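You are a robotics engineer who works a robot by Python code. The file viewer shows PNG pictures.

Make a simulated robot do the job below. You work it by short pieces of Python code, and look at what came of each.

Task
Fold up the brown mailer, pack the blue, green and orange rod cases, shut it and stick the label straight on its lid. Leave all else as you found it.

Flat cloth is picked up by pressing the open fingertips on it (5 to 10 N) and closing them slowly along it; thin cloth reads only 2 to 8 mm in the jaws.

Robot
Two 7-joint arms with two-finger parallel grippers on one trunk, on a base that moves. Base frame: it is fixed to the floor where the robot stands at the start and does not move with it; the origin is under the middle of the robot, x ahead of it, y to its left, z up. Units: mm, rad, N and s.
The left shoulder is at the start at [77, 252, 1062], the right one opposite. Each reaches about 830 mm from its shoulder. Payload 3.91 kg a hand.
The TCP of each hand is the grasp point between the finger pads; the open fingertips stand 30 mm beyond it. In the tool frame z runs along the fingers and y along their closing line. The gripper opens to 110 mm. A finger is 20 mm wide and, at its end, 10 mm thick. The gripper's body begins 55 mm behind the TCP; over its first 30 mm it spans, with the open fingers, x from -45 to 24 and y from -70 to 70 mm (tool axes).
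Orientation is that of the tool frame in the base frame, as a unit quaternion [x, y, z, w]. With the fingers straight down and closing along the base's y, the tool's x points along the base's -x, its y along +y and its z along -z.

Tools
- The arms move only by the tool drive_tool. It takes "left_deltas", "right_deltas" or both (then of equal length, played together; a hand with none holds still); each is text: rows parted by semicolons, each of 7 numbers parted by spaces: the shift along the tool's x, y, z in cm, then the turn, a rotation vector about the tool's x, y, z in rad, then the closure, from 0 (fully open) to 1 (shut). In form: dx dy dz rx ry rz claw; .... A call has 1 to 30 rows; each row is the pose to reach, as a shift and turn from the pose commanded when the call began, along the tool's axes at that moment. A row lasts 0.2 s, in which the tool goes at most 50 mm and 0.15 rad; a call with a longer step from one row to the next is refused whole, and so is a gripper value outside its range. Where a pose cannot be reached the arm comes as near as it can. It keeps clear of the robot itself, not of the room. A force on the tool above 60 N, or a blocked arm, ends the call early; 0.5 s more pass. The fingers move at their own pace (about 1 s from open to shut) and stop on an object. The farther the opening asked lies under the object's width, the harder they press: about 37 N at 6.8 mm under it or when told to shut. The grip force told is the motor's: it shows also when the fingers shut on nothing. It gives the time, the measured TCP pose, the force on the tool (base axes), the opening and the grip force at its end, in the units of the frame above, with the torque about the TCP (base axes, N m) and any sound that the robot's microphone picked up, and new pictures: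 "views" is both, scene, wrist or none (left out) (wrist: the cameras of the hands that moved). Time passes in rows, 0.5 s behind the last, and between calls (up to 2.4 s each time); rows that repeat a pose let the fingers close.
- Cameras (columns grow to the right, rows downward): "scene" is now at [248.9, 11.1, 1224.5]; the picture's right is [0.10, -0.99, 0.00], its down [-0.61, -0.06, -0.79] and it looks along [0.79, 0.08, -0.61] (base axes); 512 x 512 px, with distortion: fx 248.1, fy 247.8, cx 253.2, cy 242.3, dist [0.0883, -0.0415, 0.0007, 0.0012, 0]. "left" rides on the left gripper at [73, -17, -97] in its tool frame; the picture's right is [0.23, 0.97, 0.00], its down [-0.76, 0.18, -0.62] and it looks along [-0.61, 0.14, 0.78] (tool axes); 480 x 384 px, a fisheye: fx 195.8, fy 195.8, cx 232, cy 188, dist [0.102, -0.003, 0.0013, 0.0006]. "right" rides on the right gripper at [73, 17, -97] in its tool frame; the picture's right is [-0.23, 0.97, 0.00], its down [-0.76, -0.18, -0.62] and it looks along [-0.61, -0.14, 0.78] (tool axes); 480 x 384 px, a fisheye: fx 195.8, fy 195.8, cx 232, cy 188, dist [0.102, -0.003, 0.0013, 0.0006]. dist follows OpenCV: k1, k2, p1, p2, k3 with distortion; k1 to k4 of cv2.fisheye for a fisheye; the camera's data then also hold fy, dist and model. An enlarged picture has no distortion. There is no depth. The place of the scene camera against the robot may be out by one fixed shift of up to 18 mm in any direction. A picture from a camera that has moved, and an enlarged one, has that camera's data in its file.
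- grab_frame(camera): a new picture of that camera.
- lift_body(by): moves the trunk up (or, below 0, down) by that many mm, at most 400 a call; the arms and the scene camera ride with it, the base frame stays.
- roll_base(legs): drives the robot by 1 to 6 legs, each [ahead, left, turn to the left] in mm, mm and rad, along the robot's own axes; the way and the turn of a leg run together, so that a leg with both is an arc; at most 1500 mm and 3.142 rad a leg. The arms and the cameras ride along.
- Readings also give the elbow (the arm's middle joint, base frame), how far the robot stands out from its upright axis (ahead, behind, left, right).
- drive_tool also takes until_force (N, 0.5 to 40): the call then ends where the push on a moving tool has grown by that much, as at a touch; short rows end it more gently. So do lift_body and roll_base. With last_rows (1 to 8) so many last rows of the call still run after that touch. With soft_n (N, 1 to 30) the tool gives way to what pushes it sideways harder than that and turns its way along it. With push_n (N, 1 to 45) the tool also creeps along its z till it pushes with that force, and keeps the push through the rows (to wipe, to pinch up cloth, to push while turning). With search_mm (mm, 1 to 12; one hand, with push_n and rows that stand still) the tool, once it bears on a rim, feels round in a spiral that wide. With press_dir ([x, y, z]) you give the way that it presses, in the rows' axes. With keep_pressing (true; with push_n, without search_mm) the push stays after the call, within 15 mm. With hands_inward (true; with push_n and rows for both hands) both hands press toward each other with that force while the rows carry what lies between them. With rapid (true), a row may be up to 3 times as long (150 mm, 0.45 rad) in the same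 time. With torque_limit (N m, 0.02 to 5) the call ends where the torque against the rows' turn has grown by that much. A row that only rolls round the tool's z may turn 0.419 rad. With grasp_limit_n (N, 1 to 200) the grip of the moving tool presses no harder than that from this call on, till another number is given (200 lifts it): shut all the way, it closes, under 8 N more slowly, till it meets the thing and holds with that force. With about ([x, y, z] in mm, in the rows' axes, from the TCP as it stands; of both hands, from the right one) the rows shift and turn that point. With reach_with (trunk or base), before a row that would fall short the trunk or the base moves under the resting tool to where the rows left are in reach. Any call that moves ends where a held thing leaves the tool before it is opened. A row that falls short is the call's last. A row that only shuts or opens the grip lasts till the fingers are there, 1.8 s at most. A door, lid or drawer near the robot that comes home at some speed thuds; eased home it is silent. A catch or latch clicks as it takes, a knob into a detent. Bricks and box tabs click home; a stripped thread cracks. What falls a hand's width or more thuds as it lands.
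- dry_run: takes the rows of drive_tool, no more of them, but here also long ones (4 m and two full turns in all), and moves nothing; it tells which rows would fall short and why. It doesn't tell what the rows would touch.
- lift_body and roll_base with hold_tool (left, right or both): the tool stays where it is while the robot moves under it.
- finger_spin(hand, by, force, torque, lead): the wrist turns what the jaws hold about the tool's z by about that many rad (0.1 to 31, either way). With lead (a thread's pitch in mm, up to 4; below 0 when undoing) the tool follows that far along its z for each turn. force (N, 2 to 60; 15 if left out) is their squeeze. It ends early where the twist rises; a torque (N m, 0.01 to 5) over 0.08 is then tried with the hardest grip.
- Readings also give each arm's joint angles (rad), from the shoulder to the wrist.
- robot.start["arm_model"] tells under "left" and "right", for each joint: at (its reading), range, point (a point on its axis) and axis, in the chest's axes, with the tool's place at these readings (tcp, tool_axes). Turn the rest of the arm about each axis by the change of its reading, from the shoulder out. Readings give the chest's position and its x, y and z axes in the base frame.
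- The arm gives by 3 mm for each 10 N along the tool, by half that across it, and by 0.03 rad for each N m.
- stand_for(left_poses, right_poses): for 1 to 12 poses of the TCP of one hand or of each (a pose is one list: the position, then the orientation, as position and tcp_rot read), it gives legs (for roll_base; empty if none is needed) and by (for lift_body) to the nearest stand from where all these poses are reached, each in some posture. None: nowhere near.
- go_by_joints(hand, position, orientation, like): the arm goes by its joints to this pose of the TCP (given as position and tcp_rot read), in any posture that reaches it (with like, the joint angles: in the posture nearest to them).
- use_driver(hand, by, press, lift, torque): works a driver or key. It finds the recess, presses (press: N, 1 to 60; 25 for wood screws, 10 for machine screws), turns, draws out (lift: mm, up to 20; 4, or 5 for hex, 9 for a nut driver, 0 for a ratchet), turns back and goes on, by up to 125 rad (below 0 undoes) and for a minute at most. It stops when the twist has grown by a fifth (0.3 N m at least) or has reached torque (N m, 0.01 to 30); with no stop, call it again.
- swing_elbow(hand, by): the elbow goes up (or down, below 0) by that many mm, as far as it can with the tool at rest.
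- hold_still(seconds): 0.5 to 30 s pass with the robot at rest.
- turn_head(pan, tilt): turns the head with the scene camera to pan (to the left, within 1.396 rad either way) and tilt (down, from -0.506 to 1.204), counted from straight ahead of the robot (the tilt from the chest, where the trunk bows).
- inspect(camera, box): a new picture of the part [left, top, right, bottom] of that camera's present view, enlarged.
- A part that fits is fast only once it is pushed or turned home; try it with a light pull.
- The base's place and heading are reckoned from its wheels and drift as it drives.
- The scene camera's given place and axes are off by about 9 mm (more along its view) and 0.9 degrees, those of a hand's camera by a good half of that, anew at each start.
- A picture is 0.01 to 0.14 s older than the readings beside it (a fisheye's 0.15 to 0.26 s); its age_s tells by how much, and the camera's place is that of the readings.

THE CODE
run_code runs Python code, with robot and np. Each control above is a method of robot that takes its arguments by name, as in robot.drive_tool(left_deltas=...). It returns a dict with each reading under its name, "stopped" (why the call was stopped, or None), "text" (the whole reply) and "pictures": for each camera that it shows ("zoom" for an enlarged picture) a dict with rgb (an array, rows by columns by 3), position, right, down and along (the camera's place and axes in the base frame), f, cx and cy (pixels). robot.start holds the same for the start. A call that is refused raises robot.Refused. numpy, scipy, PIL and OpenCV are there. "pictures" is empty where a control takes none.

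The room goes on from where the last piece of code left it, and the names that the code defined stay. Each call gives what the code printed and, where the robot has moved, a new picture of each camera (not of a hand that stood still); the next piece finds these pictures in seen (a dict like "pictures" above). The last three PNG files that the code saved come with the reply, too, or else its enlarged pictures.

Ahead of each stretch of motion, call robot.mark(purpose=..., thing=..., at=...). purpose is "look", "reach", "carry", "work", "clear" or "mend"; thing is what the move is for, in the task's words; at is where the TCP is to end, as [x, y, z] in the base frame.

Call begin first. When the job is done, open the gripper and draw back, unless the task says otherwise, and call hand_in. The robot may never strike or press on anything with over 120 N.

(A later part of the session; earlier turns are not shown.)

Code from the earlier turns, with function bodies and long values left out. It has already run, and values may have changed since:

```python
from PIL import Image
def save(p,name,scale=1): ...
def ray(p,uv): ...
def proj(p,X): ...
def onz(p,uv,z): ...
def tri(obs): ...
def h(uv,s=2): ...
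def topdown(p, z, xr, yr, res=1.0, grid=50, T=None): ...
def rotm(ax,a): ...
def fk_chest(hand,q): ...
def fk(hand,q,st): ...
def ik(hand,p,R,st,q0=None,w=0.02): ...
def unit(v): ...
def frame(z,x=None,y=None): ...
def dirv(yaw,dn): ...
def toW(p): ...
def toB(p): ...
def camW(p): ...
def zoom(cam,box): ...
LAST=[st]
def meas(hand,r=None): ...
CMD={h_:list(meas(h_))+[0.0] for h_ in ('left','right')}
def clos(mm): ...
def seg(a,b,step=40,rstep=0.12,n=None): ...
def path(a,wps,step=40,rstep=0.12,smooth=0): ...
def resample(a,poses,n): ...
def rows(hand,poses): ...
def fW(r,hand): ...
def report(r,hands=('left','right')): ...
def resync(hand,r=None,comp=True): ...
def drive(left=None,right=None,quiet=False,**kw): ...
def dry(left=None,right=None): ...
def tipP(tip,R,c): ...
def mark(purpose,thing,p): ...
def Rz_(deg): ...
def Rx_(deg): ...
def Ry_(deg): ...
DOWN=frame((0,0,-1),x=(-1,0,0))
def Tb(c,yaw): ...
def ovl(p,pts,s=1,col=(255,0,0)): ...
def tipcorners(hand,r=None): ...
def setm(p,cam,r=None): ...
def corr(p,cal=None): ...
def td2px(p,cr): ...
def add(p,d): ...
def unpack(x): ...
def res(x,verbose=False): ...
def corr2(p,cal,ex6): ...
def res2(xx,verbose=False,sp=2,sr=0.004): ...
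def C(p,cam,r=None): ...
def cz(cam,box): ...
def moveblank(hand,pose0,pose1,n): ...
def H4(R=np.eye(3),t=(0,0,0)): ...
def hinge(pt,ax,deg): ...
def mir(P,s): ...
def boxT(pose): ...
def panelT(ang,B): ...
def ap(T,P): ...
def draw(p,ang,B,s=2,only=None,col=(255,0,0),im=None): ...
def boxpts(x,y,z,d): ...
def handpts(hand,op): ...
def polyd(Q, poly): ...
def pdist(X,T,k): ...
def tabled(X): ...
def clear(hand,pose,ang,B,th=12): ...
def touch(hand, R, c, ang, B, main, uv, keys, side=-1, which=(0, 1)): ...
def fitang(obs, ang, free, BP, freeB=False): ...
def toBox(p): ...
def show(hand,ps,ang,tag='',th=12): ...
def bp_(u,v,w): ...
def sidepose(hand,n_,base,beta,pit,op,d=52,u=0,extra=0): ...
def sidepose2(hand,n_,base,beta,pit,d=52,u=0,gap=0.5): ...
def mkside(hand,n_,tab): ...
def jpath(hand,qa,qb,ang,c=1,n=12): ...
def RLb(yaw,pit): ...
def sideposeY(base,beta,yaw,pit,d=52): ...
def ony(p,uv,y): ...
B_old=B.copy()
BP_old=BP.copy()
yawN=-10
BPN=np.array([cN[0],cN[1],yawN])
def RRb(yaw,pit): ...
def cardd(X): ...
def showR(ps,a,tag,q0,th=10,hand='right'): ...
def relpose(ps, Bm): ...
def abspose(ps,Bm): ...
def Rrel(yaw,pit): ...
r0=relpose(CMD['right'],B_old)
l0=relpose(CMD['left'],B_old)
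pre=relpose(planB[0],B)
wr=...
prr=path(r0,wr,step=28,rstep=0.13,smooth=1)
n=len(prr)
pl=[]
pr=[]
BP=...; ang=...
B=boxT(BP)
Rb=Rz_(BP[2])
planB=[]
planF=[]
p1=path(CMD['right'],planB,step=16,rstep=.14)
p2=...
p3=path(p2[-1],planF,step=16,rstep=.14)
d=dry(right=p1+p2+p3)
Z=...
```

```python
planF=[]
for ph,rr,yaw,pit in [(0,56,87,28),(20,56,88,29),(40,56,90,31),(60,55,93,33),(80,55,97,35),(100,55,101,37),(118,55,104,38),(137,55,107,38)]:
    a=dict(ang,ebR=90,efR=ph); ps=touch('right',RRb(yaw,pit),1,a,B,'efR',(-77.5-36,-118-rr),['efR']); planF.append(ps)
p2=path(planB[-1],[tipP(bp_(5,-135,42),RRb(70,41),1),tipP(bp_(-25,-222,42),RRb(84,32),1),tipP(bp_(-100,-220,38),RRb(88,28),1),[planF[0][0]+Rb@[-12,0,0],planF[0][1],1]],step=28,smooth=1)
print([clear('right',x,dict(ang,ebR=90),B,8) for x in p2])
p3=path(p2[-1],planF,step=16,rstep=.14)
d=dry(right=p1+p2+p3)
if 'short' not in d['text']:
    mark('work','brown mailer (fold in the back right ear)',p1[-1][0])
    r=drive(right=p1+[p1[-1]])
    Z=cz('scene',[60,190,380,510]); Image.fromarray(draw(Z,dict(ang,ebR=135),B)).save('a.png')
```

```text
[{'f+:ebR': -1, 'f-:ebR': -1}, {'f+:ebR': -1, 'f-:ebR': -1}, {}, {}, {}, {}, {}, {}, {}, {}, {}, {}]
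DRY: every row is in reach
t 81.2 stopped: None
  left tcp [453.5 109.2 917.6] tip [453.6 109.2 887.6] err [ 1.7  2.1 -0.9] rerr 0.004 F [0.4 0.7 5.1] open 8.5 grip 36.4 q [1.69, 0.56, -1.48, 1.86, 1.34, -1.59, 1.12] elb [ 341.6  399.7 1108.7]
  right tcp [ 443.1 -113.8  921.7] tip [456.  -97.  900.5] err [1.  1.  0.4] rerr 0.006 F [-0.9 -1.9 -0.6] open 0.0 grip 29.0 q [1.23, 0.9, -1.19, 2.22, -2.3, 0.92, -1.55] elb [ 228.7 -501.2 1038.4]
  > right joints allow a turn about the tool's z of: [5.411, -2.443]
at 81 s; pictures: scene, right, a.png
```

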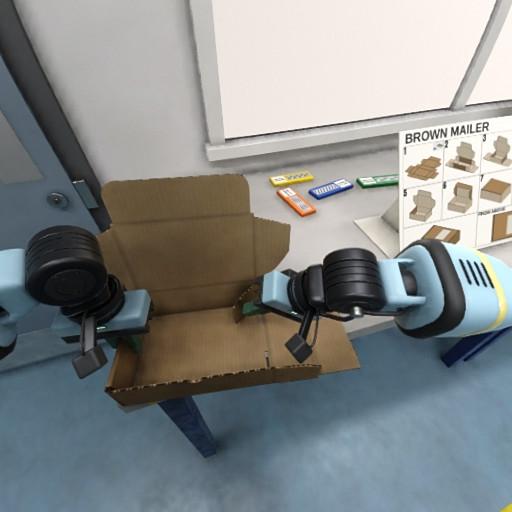

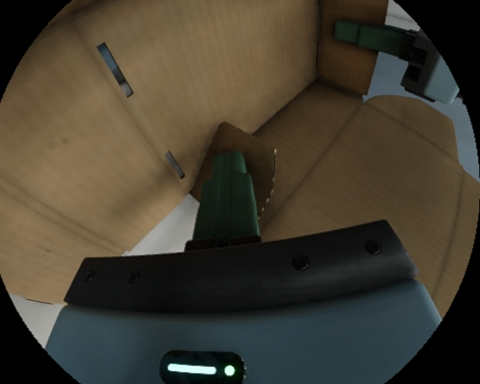

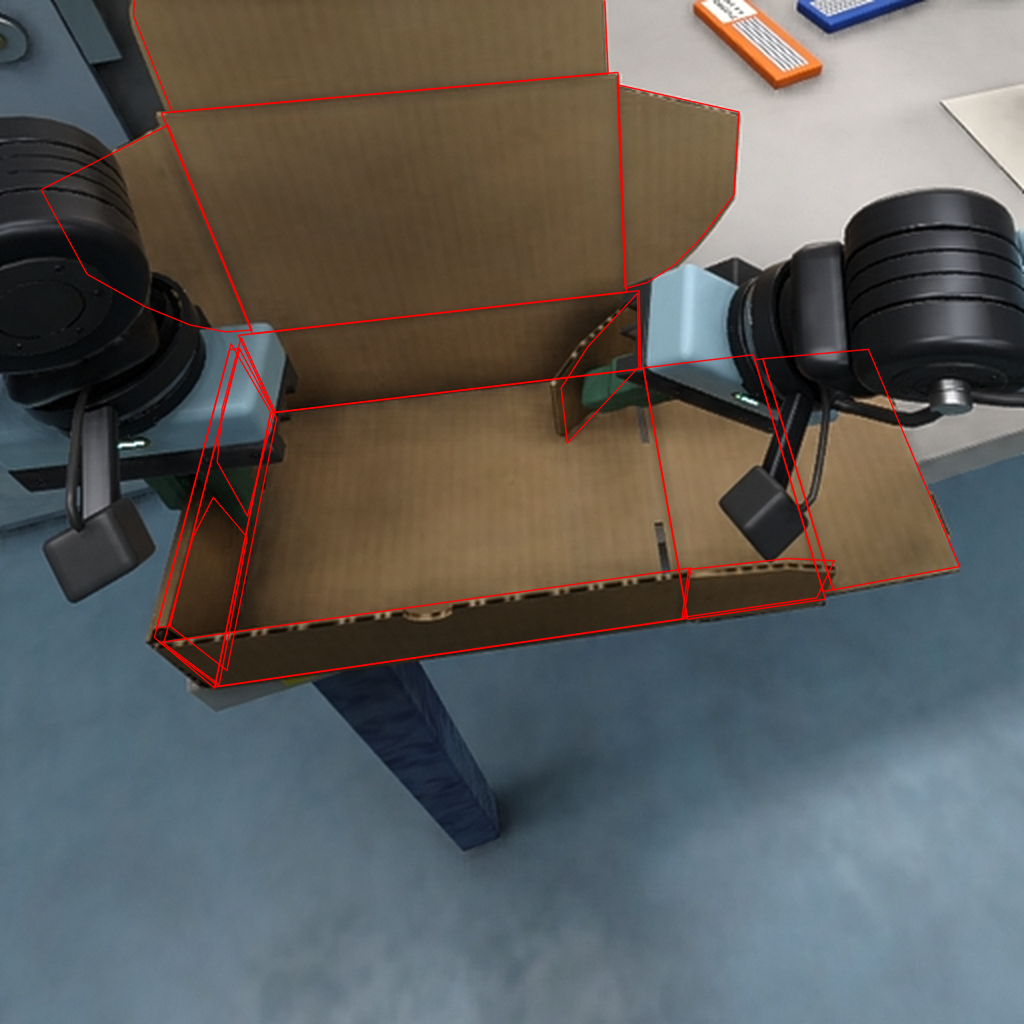

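```python
mark('reach','brown mailer (front right ear)',p2[-1][0])
r=drive(right=p2,quiet=True)
mark('work','brown mailer (fold in the front right ear)',p3[-1][0])
r=drive(right=p3+[p3[-1]])
ang['ebR']=90
Z=cz('scene',[60,190,380,510]); Image.fromarray(draw(Z,dict(ang,efR=135),B)).save('a.png')
```

```text
t 87.4 stopped: None
  left tcp [453.5 109.2 917.6] tip [453.5 109.3 887.6] err [ 1.7  2.1 -0.9] rerr 0.010 F [-0.2  1.5  5.7] open 8.5 grip 36.8 q [1.69, 0.56, -1.48, 1.86, 1.34, -1.59, 1.12] elb [ 341.5  398.5 1109.3]
  right tcp [ 390.8 -108.6  918.8] tip [387.8 -85.2 900.3] err [0.2 1.5 1.5] rerr 0.002 F [ 1.  -0.3  0.9] open 0.0 grip 28.6 q [0.95, 0.79, -0.79, 2.02, -1.51, 1.16, -2.26] elb [ 201.6 -478.2  983.9]
  > right joints allow a turn about the tool's z of: [5.236, -0.698]
at 87 s; pictures: scene, right, a.png
```

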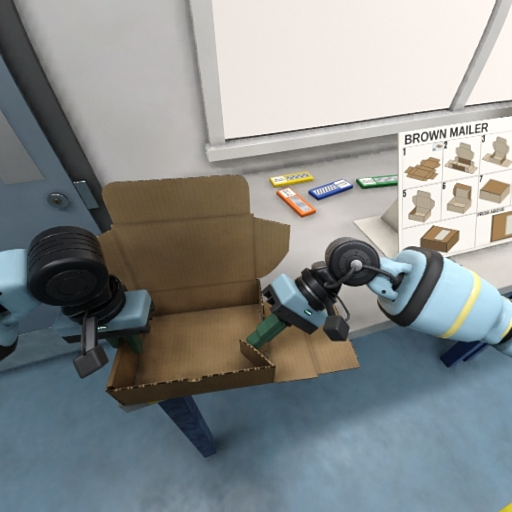

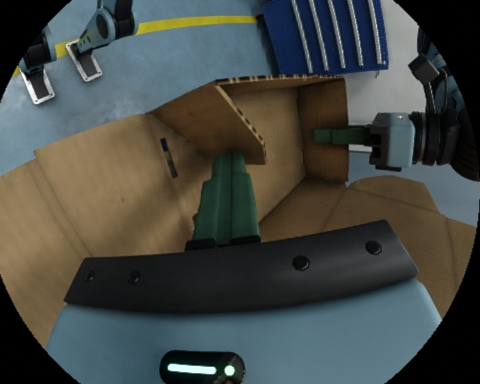

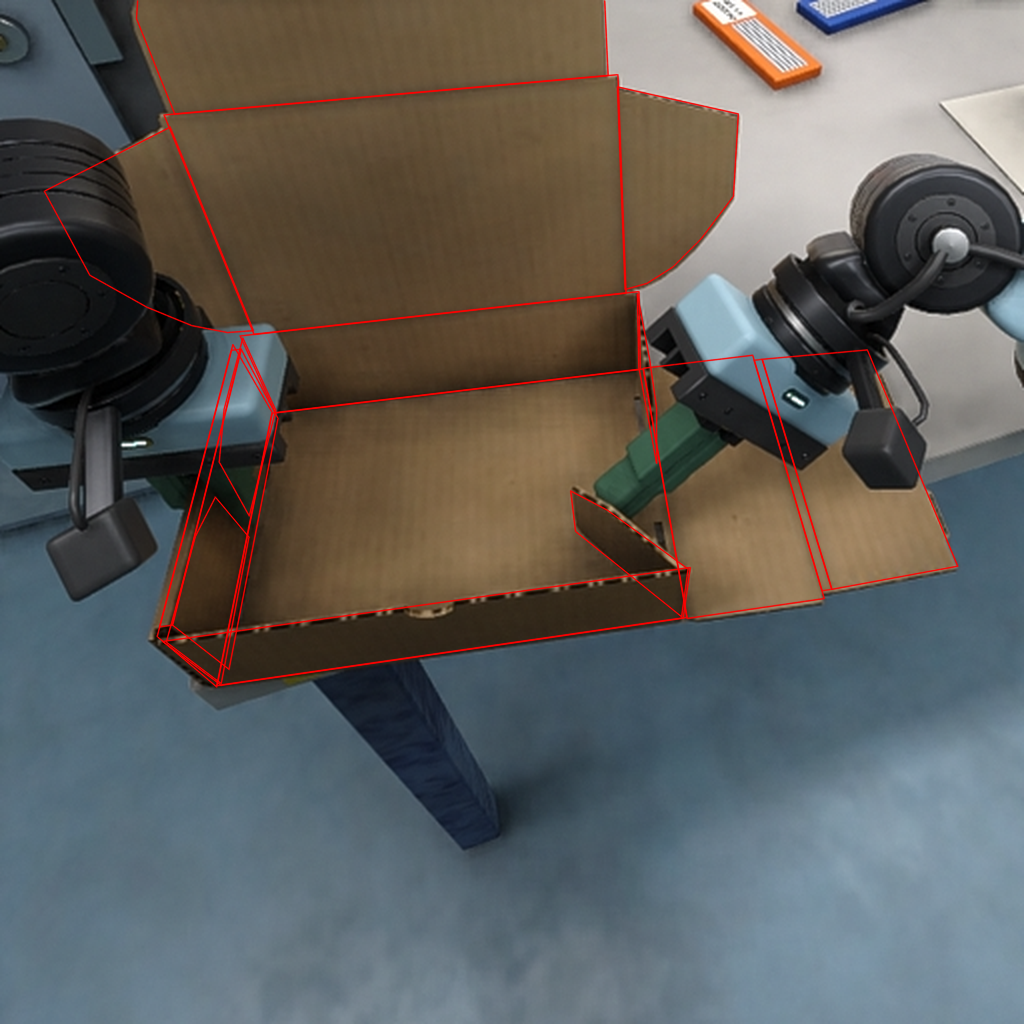

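```python
ang['efR']=90; UU=-40
def sideposeYR(base,beta,yaw,pit,d=52):
    a=dict(ang,sideR=base,stripR=beta/2,inR=beta/2)
    return touch('right',RRb(yaw,pit),1,a,B,'inR',(UU,-201.5-d),['inR']),a
def mksideU(hand,n_,tab,u):
    out=[]
    for base,beta,pit,op in tab:
        if op is None: ps,a,op=sidepose2(hand,n_,base,beta,pit,u=u)
        else: ps,a=sidepose(hand,n_,base,beta,pit,op,u=u)
        out.append((ps,a,op))
    return out
preR=[sideposeYR(*x) for x in [(0,0,82,-8),(10,8,82,-4),(22,18,83,3),(35,28,84,12),(48,36,86,22),(62,42,88,30),(76,44,90,37)]]
PR=mksideU('right','R',[(89,46,42,26),(90,49,43,44),(90,54,45,58),(90,62,48,None),(90,70,51,None),(90,78,54,None),(90,86,57,None),(90,94,61,None),(90,102,64,None),(90,110,68,None),(90,118,71,None),(90,126,75,None),(90,134,78,None),(90,142,82,None),(90,150,85,None),(90,158,88,None),(90,166,90,None),(90,172,90,None)],UU)
q=np.array(LAST[0]['right_joint angles'])
for ps,a in preR: q=showR(ps,a,a['sideR'],q,th=16)
for ps,a,op in PR[::3]: q=showR(ps,a,(2*a['inR'],round(op)),q,th=5)
R0=preR[0][0][1]
wps=[tipP(bp_(-22,-140,44),RRb(100,34),1),tipP(bp_(-40,-255,48),RRb(88,20),1),tipP(bp_(-44,-303,20),RRb(82,6),1),tipP(bp_(-44,-298,-24),R0,1),[preR[0][0][0]+[0,0,-9],R0,1]]
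pr=path(CMD['right'],wps,step=32,rstep=0.14,smooth=1); print([clear('right',x,ang,B,10) for x in pr],len(pr))
d=dry(right=pr+[x[0] for x in preR]+[x[0] for x in PR])
```

```text
0 [ -40.  -253.5  -11.4] {'f+:inR': 0, 'f-:inR': 10, 'B:table': 12} ik 8 [0.3, -0.1, 0.7, 1.7, -1.4, 2.0, -3.0] card 198
10 [ -40.  -253.1   19.9] {'f+:inR': 0, 'f-:inR': 9, 'B:table': 13} ik 0 [0.2, 0.1, 0.5, 1.8, -1.3, 1.7, -3.0] card 196
22 [ -40.  -241.5   56.7] {'f+:inR': 0, 'f-:inR': 8} ik 0 [0.1, 0.3, 0.4, 2.0, -1.3, 1.6, -2.9] card 206
35 [ -40.  -217.1   89.7] {'f+:inR': 0, 'f-:inR': 6} ik 0 [0.2, 0.4, 0.3, 2.2, -1.4, 1.4, -2.7] card 229
48 [ -40.  -185.4  111.8] {'f+:inR': 0, 'f-:inR': 5} ik 0 [0.3, 0.7, 0.1, 2.3, -1.4, 1.3, -2.4] card 249
62 [ -40.  -148.5  123.2] {'f+:inR': 0, 'f-:inR': 3} ik 0 [0.5, 0.9, -0.2, 2.3, -1.5, 1.1, -2.2] card 272
76 [ -40.  -114.6  124.5] {'f+:inR': 0, 'f-:inR': 1} ik 0 [1.0, 1.0, -0.7, 2.3, -1.6, 1.0, -2.0] card 288
(46.0, 26) [-40.  -96.6 104.6] {'f+:inR': 0, 'f-:inR': -1} ik 0 [1.3, 1.0, -1.1, 2.3, -1.7, 0.9, -1.8] card 287
(62.0, 62) [ -40.  -100.    82.4] {'f+:inR': 0, 'f-:efR': 4, 'f-:sideR': 1} ik 0 [1.4, 1.0, -1.3, 2.3, -1.7, 0.9, -1.8] card 285
(86.0, 63) [-40.  -96.4  66.4] {'f+:inR': 0, 'f-:efR': 4, 'f-:sideR': 1} ik 0 [1.6, 0.9, -1.4, 2.3, -1.8, 1.0, -1.6] card 278
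(110.0, 56) [-40.  -96.8  52.3] {'f+:inR': 0, 'f-:efR': 4, 'f-:sideR': 1} ik 0 [1.7, 0.8, -1.5, 2.2, -1.8, 1.2, -1.5] card 266
(134.0, 44) [ -40.  -101.2   39.3] {'f+:inR': 0, 'f-:efR': 4, 'f-:sideR': 1} ik 0 [1.8, 0.7, -1.7, 2.2, -1.8, 1.3, -1.5] card 255
(158.0, 27) [ -40.  -109.2   29.4] {'f+:inR': 0, 'f-:efR': 4, 'f-:sideR': 1, 'f-:stripR': 2} ik 0 [1.9, 0.6, -1.8, 2.1, -1.7, 1.4, -1.4] card 250
[{'f+:efR': -1, 'f-:efR': -1}, {}, {}, {}, {}, {}, {}, {}, {}, {}, {}, {'f+:inR': 7}] 12
DRY: right hand would fall short: row 8, 9, 10, 11 (row 8: joint 6, 7 at its end (1 is at the shoulder); short by 17.0 mm and 0.087 rad; another posture of the arm reaches the last pose; with reach_with the robot looks for a place from which the rows are in reach)
at 87 s; pictures: scene
```

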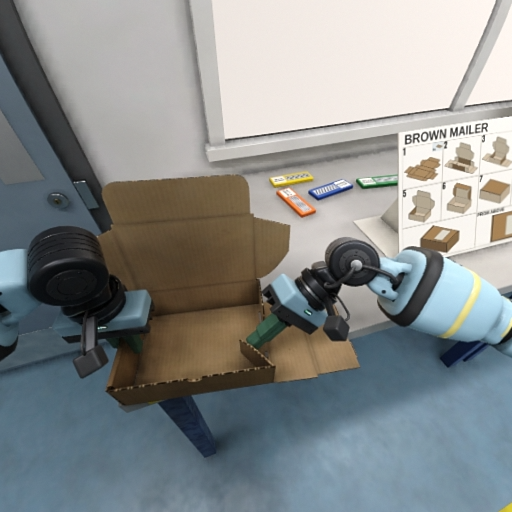

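```python
def RRr(yaw,pit,rl): return Rb@frame(dirv(yaw,pit),x=(-np.cos(np.radians(rl)),0,np.sin(np.radians(rl))))
def sideposeYR(base,beta,yaw,pit,rl,d=52):
    a=dict(ang,sideR=base,stripR=beta/2,inR=beta/2)
    return touch('right',RRr(yaw,pit,rl),1,a,B,'inR',(UU,-201.5-d),['inR']),a
for y0,rl0 in ((70,35),(75,55),(60,30)):
    preR=[sideposeYR(*x) for x in [(0,0,y0,-8,rl0),(10,8,y0,-4,rl0*.9),(22,18,y0+2,3,rl0*.7),(35,28,y0+5,12,rl0*.45),(48,36,(y0+90)/2,22,rl0*.2),(62,42,86,30,0),(76,44,90,37,0)]]
    R0=preR[0][0][1]
    wps=[tipP(bp_(-22,-140,44),RRb(100,34),1),tipP(bp_(-40,-255,48),RRr(84,20,rl0*.5),1),tipP(bp_(-44,-303,20),RRr(y0+3,6,rl0*.85),1),tipP(bp_(-44,-298,-26),R0,1),[preR[0][0][0]+[0,0,-9],R0,1]]
    pr=path(CMD['right'],wps,step=32,rstep=0.14,smooth=1); print([clear('right',x,ang,B,10) for x in pr],len(pr))
    d=dry(right=pr+[x[0] for x in preR]+[x[0] for x in PR[::2]])
    if 'short' not in d['text']: break
q=np.array(LAST[0]['right_joint angles'])
for ps,a in preR: q=showR(ps,a,a['sideR'],q,th=16)
```

```text
[{'f+:efR': -1, 'f-:efR': -1}, {}, {}, {}, {}, {}, {}, {}, {}, {}, {}, {}, {}, {}, {'f+:inR': 9}] 15
DRY: every row is in reach
0 [ -40.  -253.5  -15.2] {'f+:inR': 0, 'f+:table': 16, 'f-:inR': 8} ik 0 [0.0, 0.2, 0.4, 1.8, -1.1, 1.4, -2.6] card 233
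10 [ -40.  -254.1   16.7] {'f+:inR': 0, 'f-:inR': 7} ik 0 [0.0, 0.2, 0.4, 1.9, -1.2, 1.4, -2.5] card 230
22 [ -40.  -243.3   54.5] {'f+:inR': 0, 'f-:inR': 7} ik 0 [-0.0, 0.3, 0.4, 2.1, -1.3, 1.3, -2.4] card 238
35 [ -40.  -219.    88.7] {'f+:inR': 0, 'f-:inR': 6} ik 0 [0.0, 0.4, 0.3, 2.3, -1.4, 1.2, -2.4] card 256
48 [ -40.  -186.6  111.7] {'f+:inR': 0, 'f-:inR': 5} ik 0 [0.2, 0.7, 0.1, 2.4, -1.5, 1.1, -2.3] card 269
62 [ -40.  -148.8  123.3] {'f+:inR': 0, 'f-:inR': 3} ik 0 [0.5, 1.0, -0.2, 2.4, -1.5, 1.0, -2.2] card 278
76 [ -40.  -114.6  124.5] {'f+:inR': 0, 'f-:inR': 1} ik 0 [1.0, 1.0, -0.7, 2.3, -1.6, 1.0, -2.0] card 288
at 87 s; pictures: scene
```

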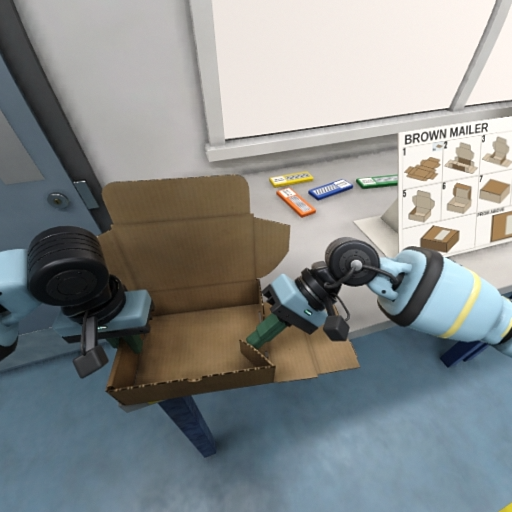

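```python
mark('reach','brown mailer (right side wall)',pr[-1][0])
r=drive(right=pr)
if not r['stopped']:
    p2=path(CMD['right'],[x[0] for x in preR]+[PR[0][0]],step=24,rstep=0.14)
    mark('work','brown mailer (raise the right side wall)',p2[-1][0])
    r=drive(right=p2+[p2[-1]])
Z=cz('scene',[60,190,380,510]); Image.fromarray(draw(Z,PR[0][1],B)).save('a.png')
```

```text
t 90.9 stopped: None
  left tcp [453.1 108.9 917.6] tip [453.  109.  887.6] err [ 1.2  1.9 -0.9] rerr 0.007 F [-1.8  2.   4.9] open 8.4 grip 36.9 q [1.68, 0.56, -1.48, 1.86, 1.34, -1.59, 1.12] elb [ 341.5  398.5 1109.3]
  right tcp [ 336.4 -275.   832. ] tip [ 351.1 -249.2  836.1] err [-0.9  1.8 -1.1] rerr 0.009 F [-0.5 -0.2 -1.4] open 0.0 grip 28.9 q [-0.06, 0.5, 0.1, 1.72, -0.77, 1.13, -2.82] elb [ -45.5 -417.5  910.3]
  > right joints allow a turn about the tool's z of: [6.283, -0.349]
t 94.2 stopped: None
  left tcp [453.2 108.9 917.6] tip [453.2 108.9 887.6] err [ 1.3  1.9 -0.9] rerr 0.009 F [ 1.  -0.5  5.1] open 8.4 grip 37.0 q [1.69, 0.56, -1.48, 1.86, 1.34, -1.59, 1.11] elb [ 341.5  398.5 1109.3]
  right tcp [ 376.9 -116.2  987.8] tip [380.6 -94.1 967.8] err [2.  2.1 1.6] rerr 0.007 F [-0.5 -0.2  3. ] open 26.1 grip 0.9 q [0.91, 0.82, -0.61, 2.32, -1.75, 1.22, -1.9] elb [ 192.9 -491.   992.9]
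  > right joints allow a turn about the tool's z of: [5.061, -1.047]
at 94 s; pictures: scene, right, a.png
```

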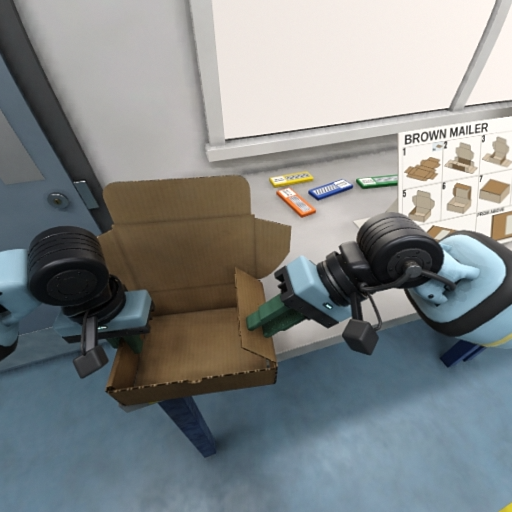

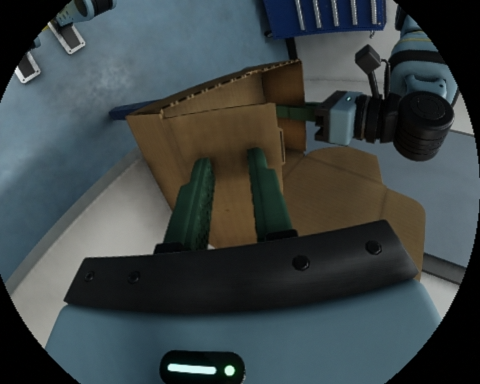

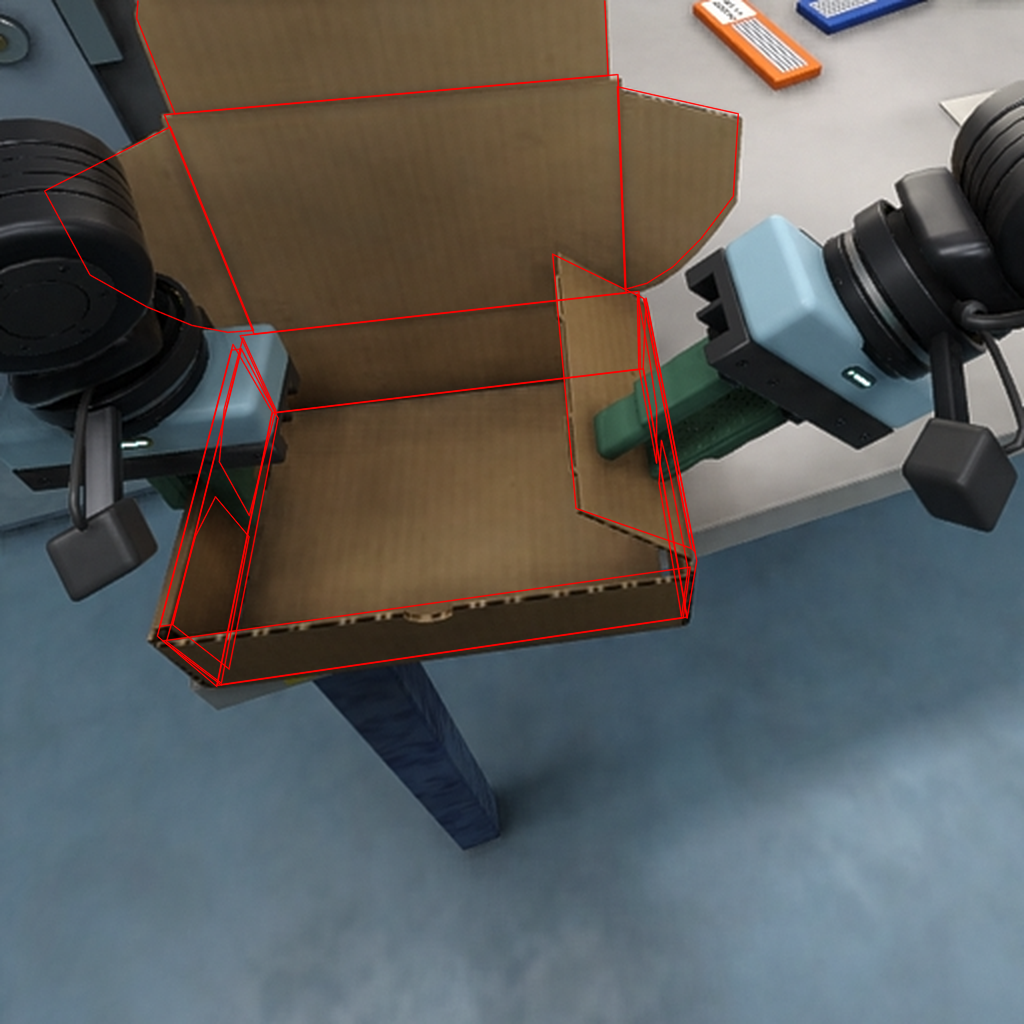

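```python
B_old=B.copy(); BP_old=BP.copy(); BPN=np.array([492,-12,0.])
l0=relpose(CMD['left'],B_old); offR=np.array([-1,-1.0,0])
relR=[relpose(x[0],B_old) for x in PR]
pl=[];pr=[]
for i,qq in enumerate(relR[1:11]):
    t=(i+1)/10; t=t*t*(3-2*t)*0.5+0.5*t
    Bm=boxT(BP_old+(BPN-BP_old)*t); pr.append(abspose([qq[0]+offR,qq[1],qq[2]],Bm)); pl.append(abspose(l0,Bm))
d=dry(left=pl,right=pr)
mark('work','brown mailer (roll the right side wall over the ears)',pr[-1][0])
r=drive(left=pl+[pl[-1]],right=pr+[pr[-1]])
BP=BPN.copy(); B=boxT(BP); Rb=Rz_(BP[2])
Z=cz('scene',[60,170,340,450]); Image.fromarray(draw(Z,PR[10][1],B)).save('a.png')
```

```text
DRY: every row is in reach
t 96.5 stopped: None
  left tcp [489.2 106.3 918.2] tip [489.2 106.4 888.2] err [-0.5  2.1 -0.3] rerr 0.013 F [-0.8  0.8  5.4] open 8.5 grip 37.1 q [1.69, 0.5, -1.46, 1.7, 1.34, -1.59, 1.18] elb [ 352.2  381.2 1109.2]
  right tcp [ 451.2 -120.2  938.7] tip [ 451.  -110.2  910.4] err [0.2 0.4 1.3] rerr 0.011 F [-0.7  0.5  3.2] open 50.6 grip 0.5 q [1.28, 0.59, -0.92, 1.92, -1.86, 1.65, -2.04] elb [ 288.3 -426.2 1018. ]
  > left joints allow a turn about the tool's z of: [4.189, -1.92]
  > right joints allow a turn about the tool's z of: [5.236, -0.873]
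at 97 s; pictures: scene, right, left, a.png
```

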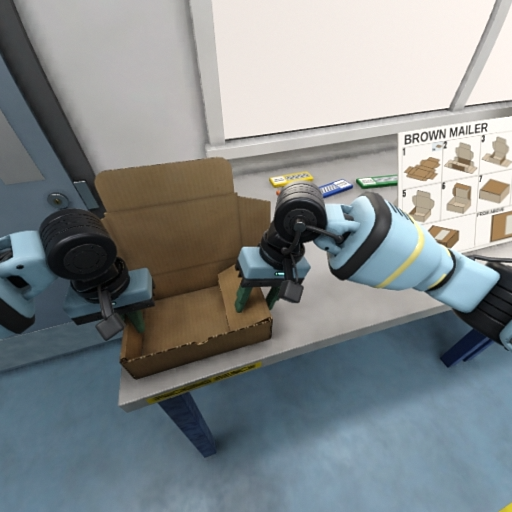

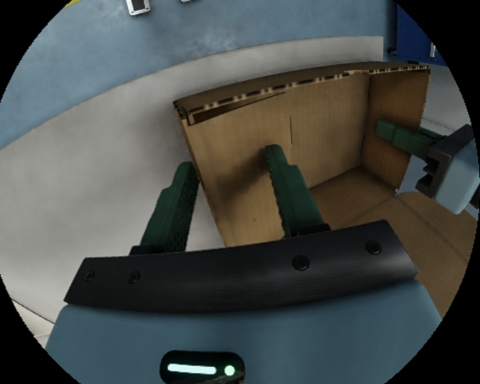

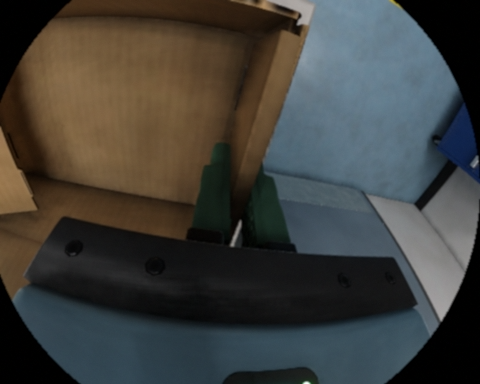

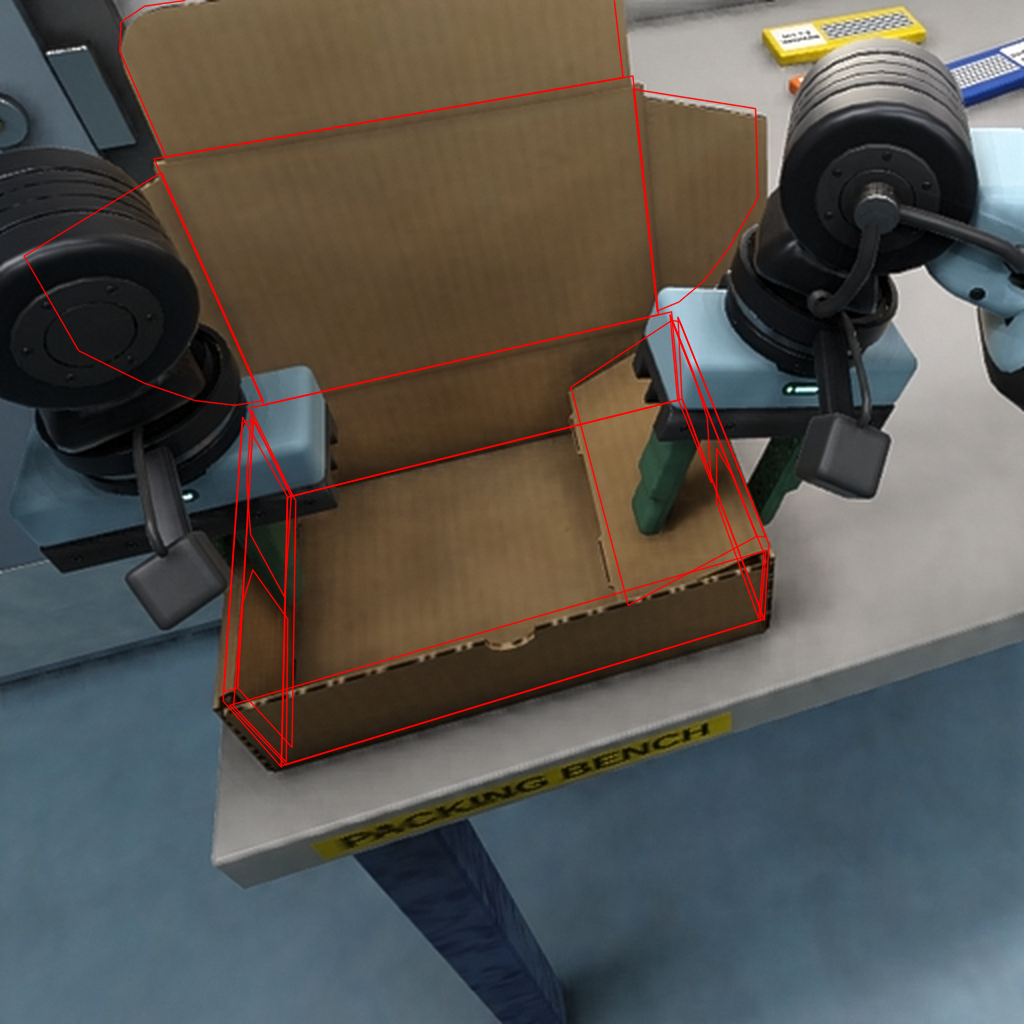

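```python
BP=np.array([489,-11.5,-0.7]); B=boxT(BP); Rb=Rz_(BP[2])
pr=[abspose([qq[0]+[0,0,0.3*i],qq[1],qq[2]],B) for i,qq in enumerate(relR[11:])]
fin=tipP(bp_(UU,-118,26),Rb@DOWN,clos(9))
pr+=[fin]+[[fin[0],fin[1],1]]*3
mark('work','brown mailer (lock the right side wall tabs)',pr[-1][0])
r=drive(right=pr)
print([l for l in r['text'].split('\n') if 'sound' in l or 'heard' in l or 'click' in l])
ang=dict(ang,sideR=90,stripR=90,inR=90)
def bright(z,name,g=2.5): Image.fromarray(np.clip(z['rgb']*float(g),0,255).astype(np.uint8)).resize((960,960),Image.LANCZOS).save(name)
uv=proj(C(robot.grab_frame(camera='left')['pictures']['left'],'left'),[bp_(41,-115,0),bp_(-41,-115,0)]); print(uv)
bright(cz('left',[5,60,95,210]),'a.png',1.8)
Z=cz('scene',[60,170,340,450]); Image.fromarray(draw(Z,ang,B)).save('b.png')
```

```text
t 98.8 stopped: None
  left tcp [489.4 106.9 918.2] tip [489.3 106.9 888.2] err [-0.4  2.7 -0.3] rerr 0.013 F [-0.5  0.2  5.6] open 8.5 grip 37.5 q [1.7, 0.5, -1.48, 1.7, 1.36, -1.58, 1.18] elb [ 350.9  380.1 1116.3]
  right tcp [ 448.5 -123.9  925.9] tip [ 448.5 -123.1  895.9] err [0.9 5.1 8.4] rerr 0.028 F [-2.4  6.8 15.3] open 18.9 grip 37.1 q [1.47, 0.54, -1.19, 1.88, -1.92, 1.77, -1.9] elb [ 321.2 -404.6 1056.7]
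  > right joints allow a turn about the tool's z of: [4.887, -1.047]
[]
[[ 17.7 149.1]
 [ -5.8  74.2]]
at 99 s; pictures: scene, right, a.png, b.png
```

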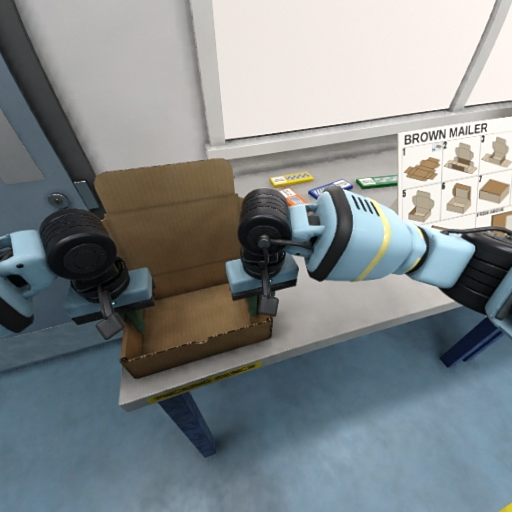

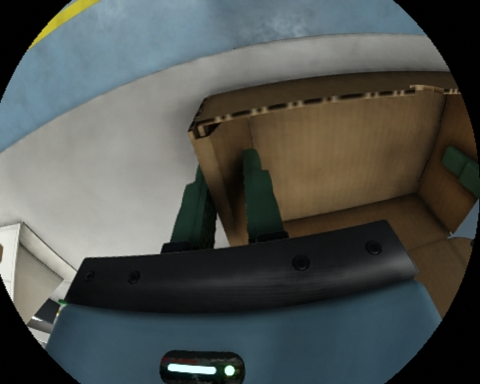

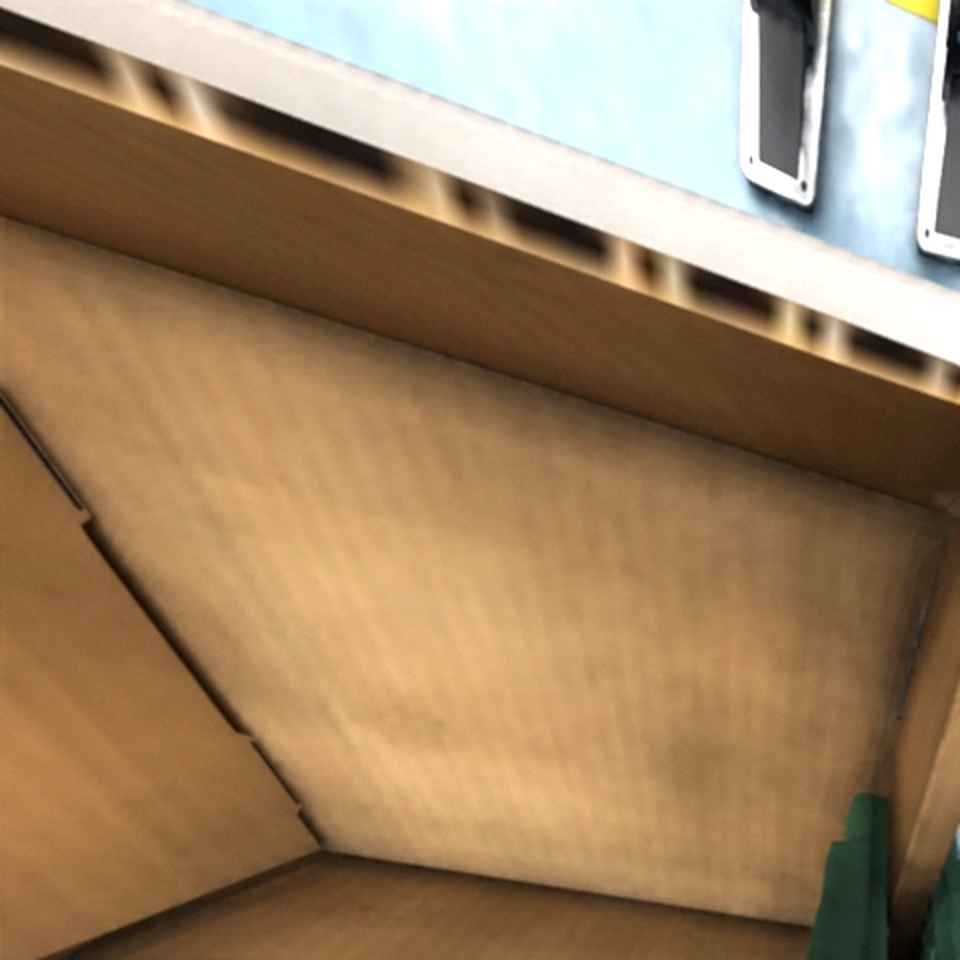

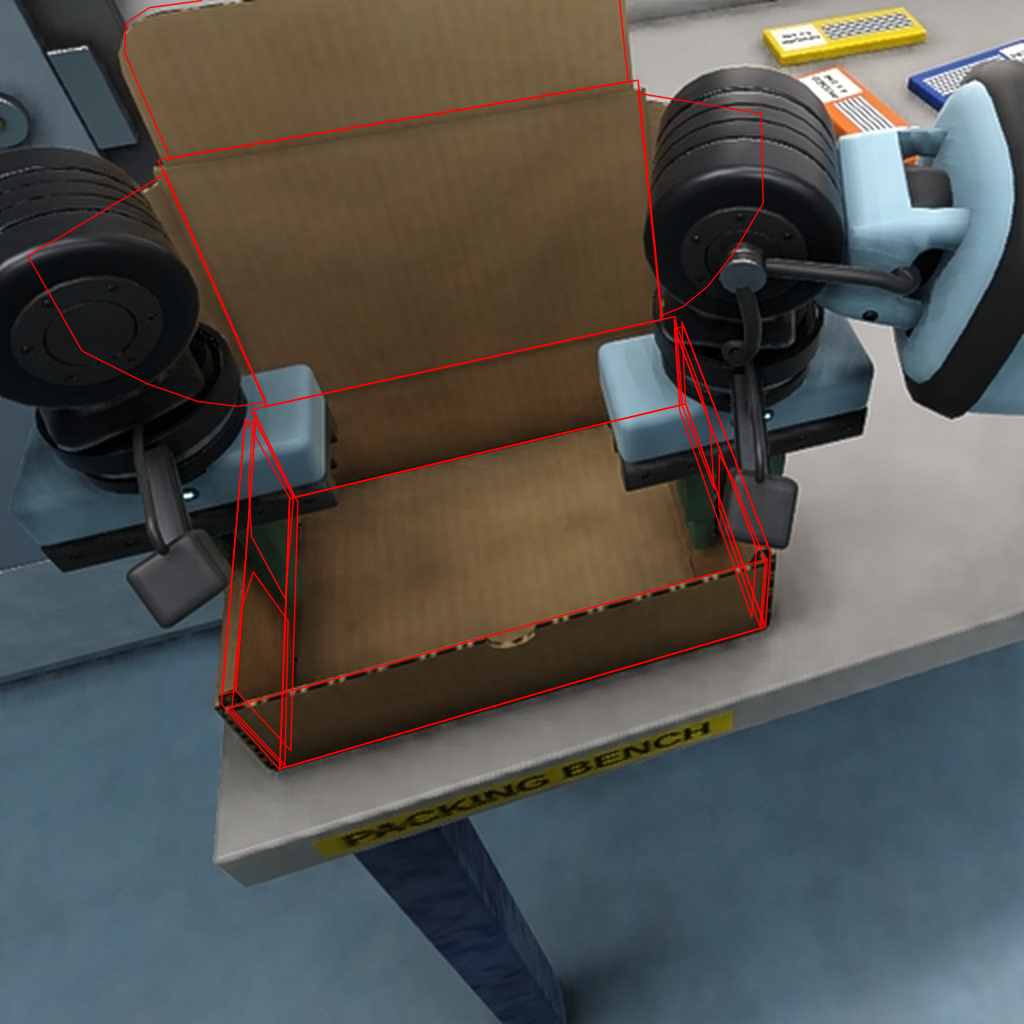

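```python
p,R,c=CMD['right']
pr=[[p+[0,0,3],R,1],[p+[0,0,6],R,1],[p+[0,0,8],R,1]]+[[p+[0,0,8],R,1]]*2
r=drive(right=pr)
print([l for l in r['text'].split('\n') if 'sound' in l or 'heard' in l or 'click' in l])
bright(cz('left',[5,110,65,200]),'a.png',1.8)
```

```text
t 99.9 stopped: None
  left tcp [488.8 103.9 917.1] tip [488.8 103.9 887.1] err [-0.9 -0.3 -1.4] rerr 0.015 F [-2.5 -3.5  3.7] open 8.4 grip 37.4 q [1.7, 0.5, -1.48, 1.7, 1.36, -1.57, 1.18] elb [ 350.9  380.1 1116.3]
  right tcp [ 449.7 -126.6  925.9] tip [ 449.7 -125.8  895.9] err [2.1 2.4 0.4] rerr 0.025 F [1.8 5.5 1.3] open 18.5 grip 36.5 q [1.52, 0.55, -1.25, 1.89, -1.89, 1.74, -1.89] elb [ 321.9 -407.5 1068.9]
  > right joints allow a turn about the tool's z of: [4.887, -1.047]
[]
at 100 s; pictures: scene, a.png
```

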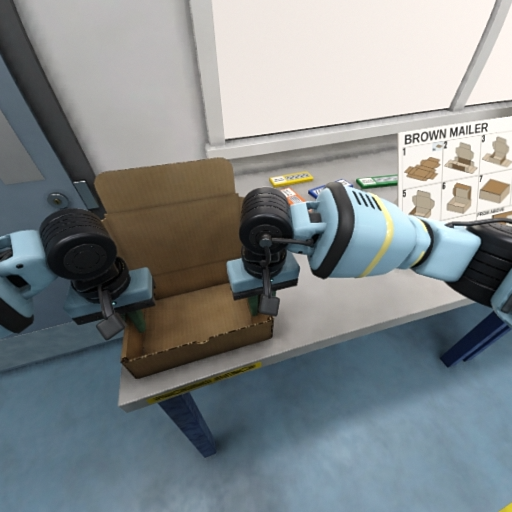

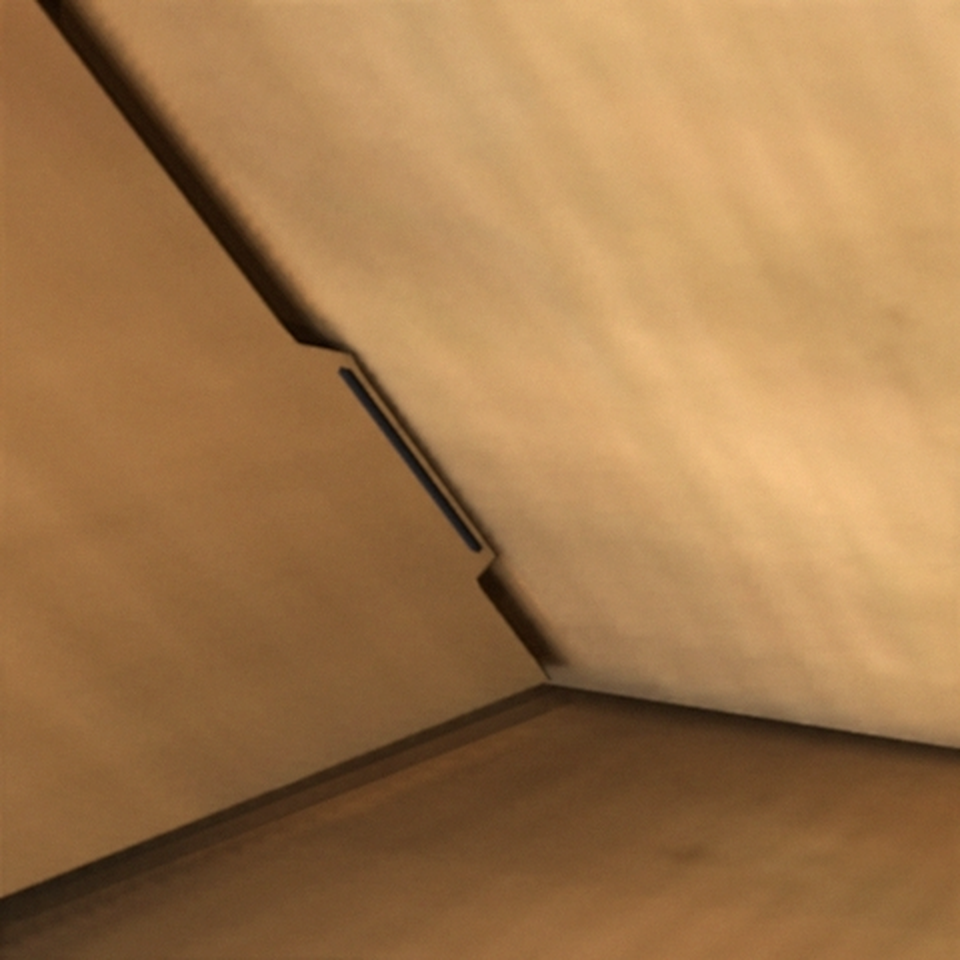

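```python
Z=cz('scene',[60,170,340,450]); Image.fromarray(draw(Z,ang,B)).save('b.png')
pm,Rm=meas('right'); print(toBox(pm+30*Rm[:,2]), toBox(pm+30*Rm[:,2]-Rm[:,1]*9.25), toBox(pm+30*Rm[:,2]+Rm[:,1]*9.25))
vo=toBox(pm+15*Rm[:,2])[1]-9.25   # outer face of the outer wall
print(vo)
Rv=Rb@DOWN
def P_(op,z,c=None): return tipP(bp_(UU,vo-1.0+op/2,z),Rv,clos(op) if c is None else c)
pr=[P_(30,34),P_(31,28),P_(31,20),P_(31,14),P_(25,13),P_(18,14),P_(12,15),P_(8.5,16,1),P_(8.5,16,1),P_(8.5,16,1),P_(8.5,16,1)]
mark('mend','brown mailer (lock the right side wall tabs)',pr[-1][0])
r=drive(right=pr)
print([l for l in r['text'].split('\n') if 'sound' in l or 'heard' in l or 'click' in l])
bright(cz('left',[5,110,65,200]),'a.png',1.8)
```

```text
[ -37.9 -114.8   34.4] [ -37.9 -124.    34.2] [ -37.9 -105.5   34.6]
-124.41221300066056
t 102.2 stopped: None
  left tcp [488.9 104.1 917.1] tip [488.8 104.1 887.1] err [-0.9 -0.2 -1.4] rerr 0.009 F [-1.4 -3.6  6.4] open 8.4 grip 37.6 q [1.7, 0.5, -1.48, 1.7, 1.36, -1.57, 1.18] elb [ 350.7  376.8 1112.9]
  right tcp [ 448.8 -130.   908.8] tip [ 448.7 -129.9  878.8] err [1.3 2.2 1.3] rerr 0.005 F [1.4 6.  4.2] open 8.5 grip 36.8 q [1.5, 0.56, -1.27, 1.87, -1.92, 1.72, -1.9] elb [ 322.8 -409.5 1063.8]
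  > right joints allow a turn about the tool's z of: [5.061, -1.047]
[]
at 102 s; pictures: scene, right, b.png, a.png
```

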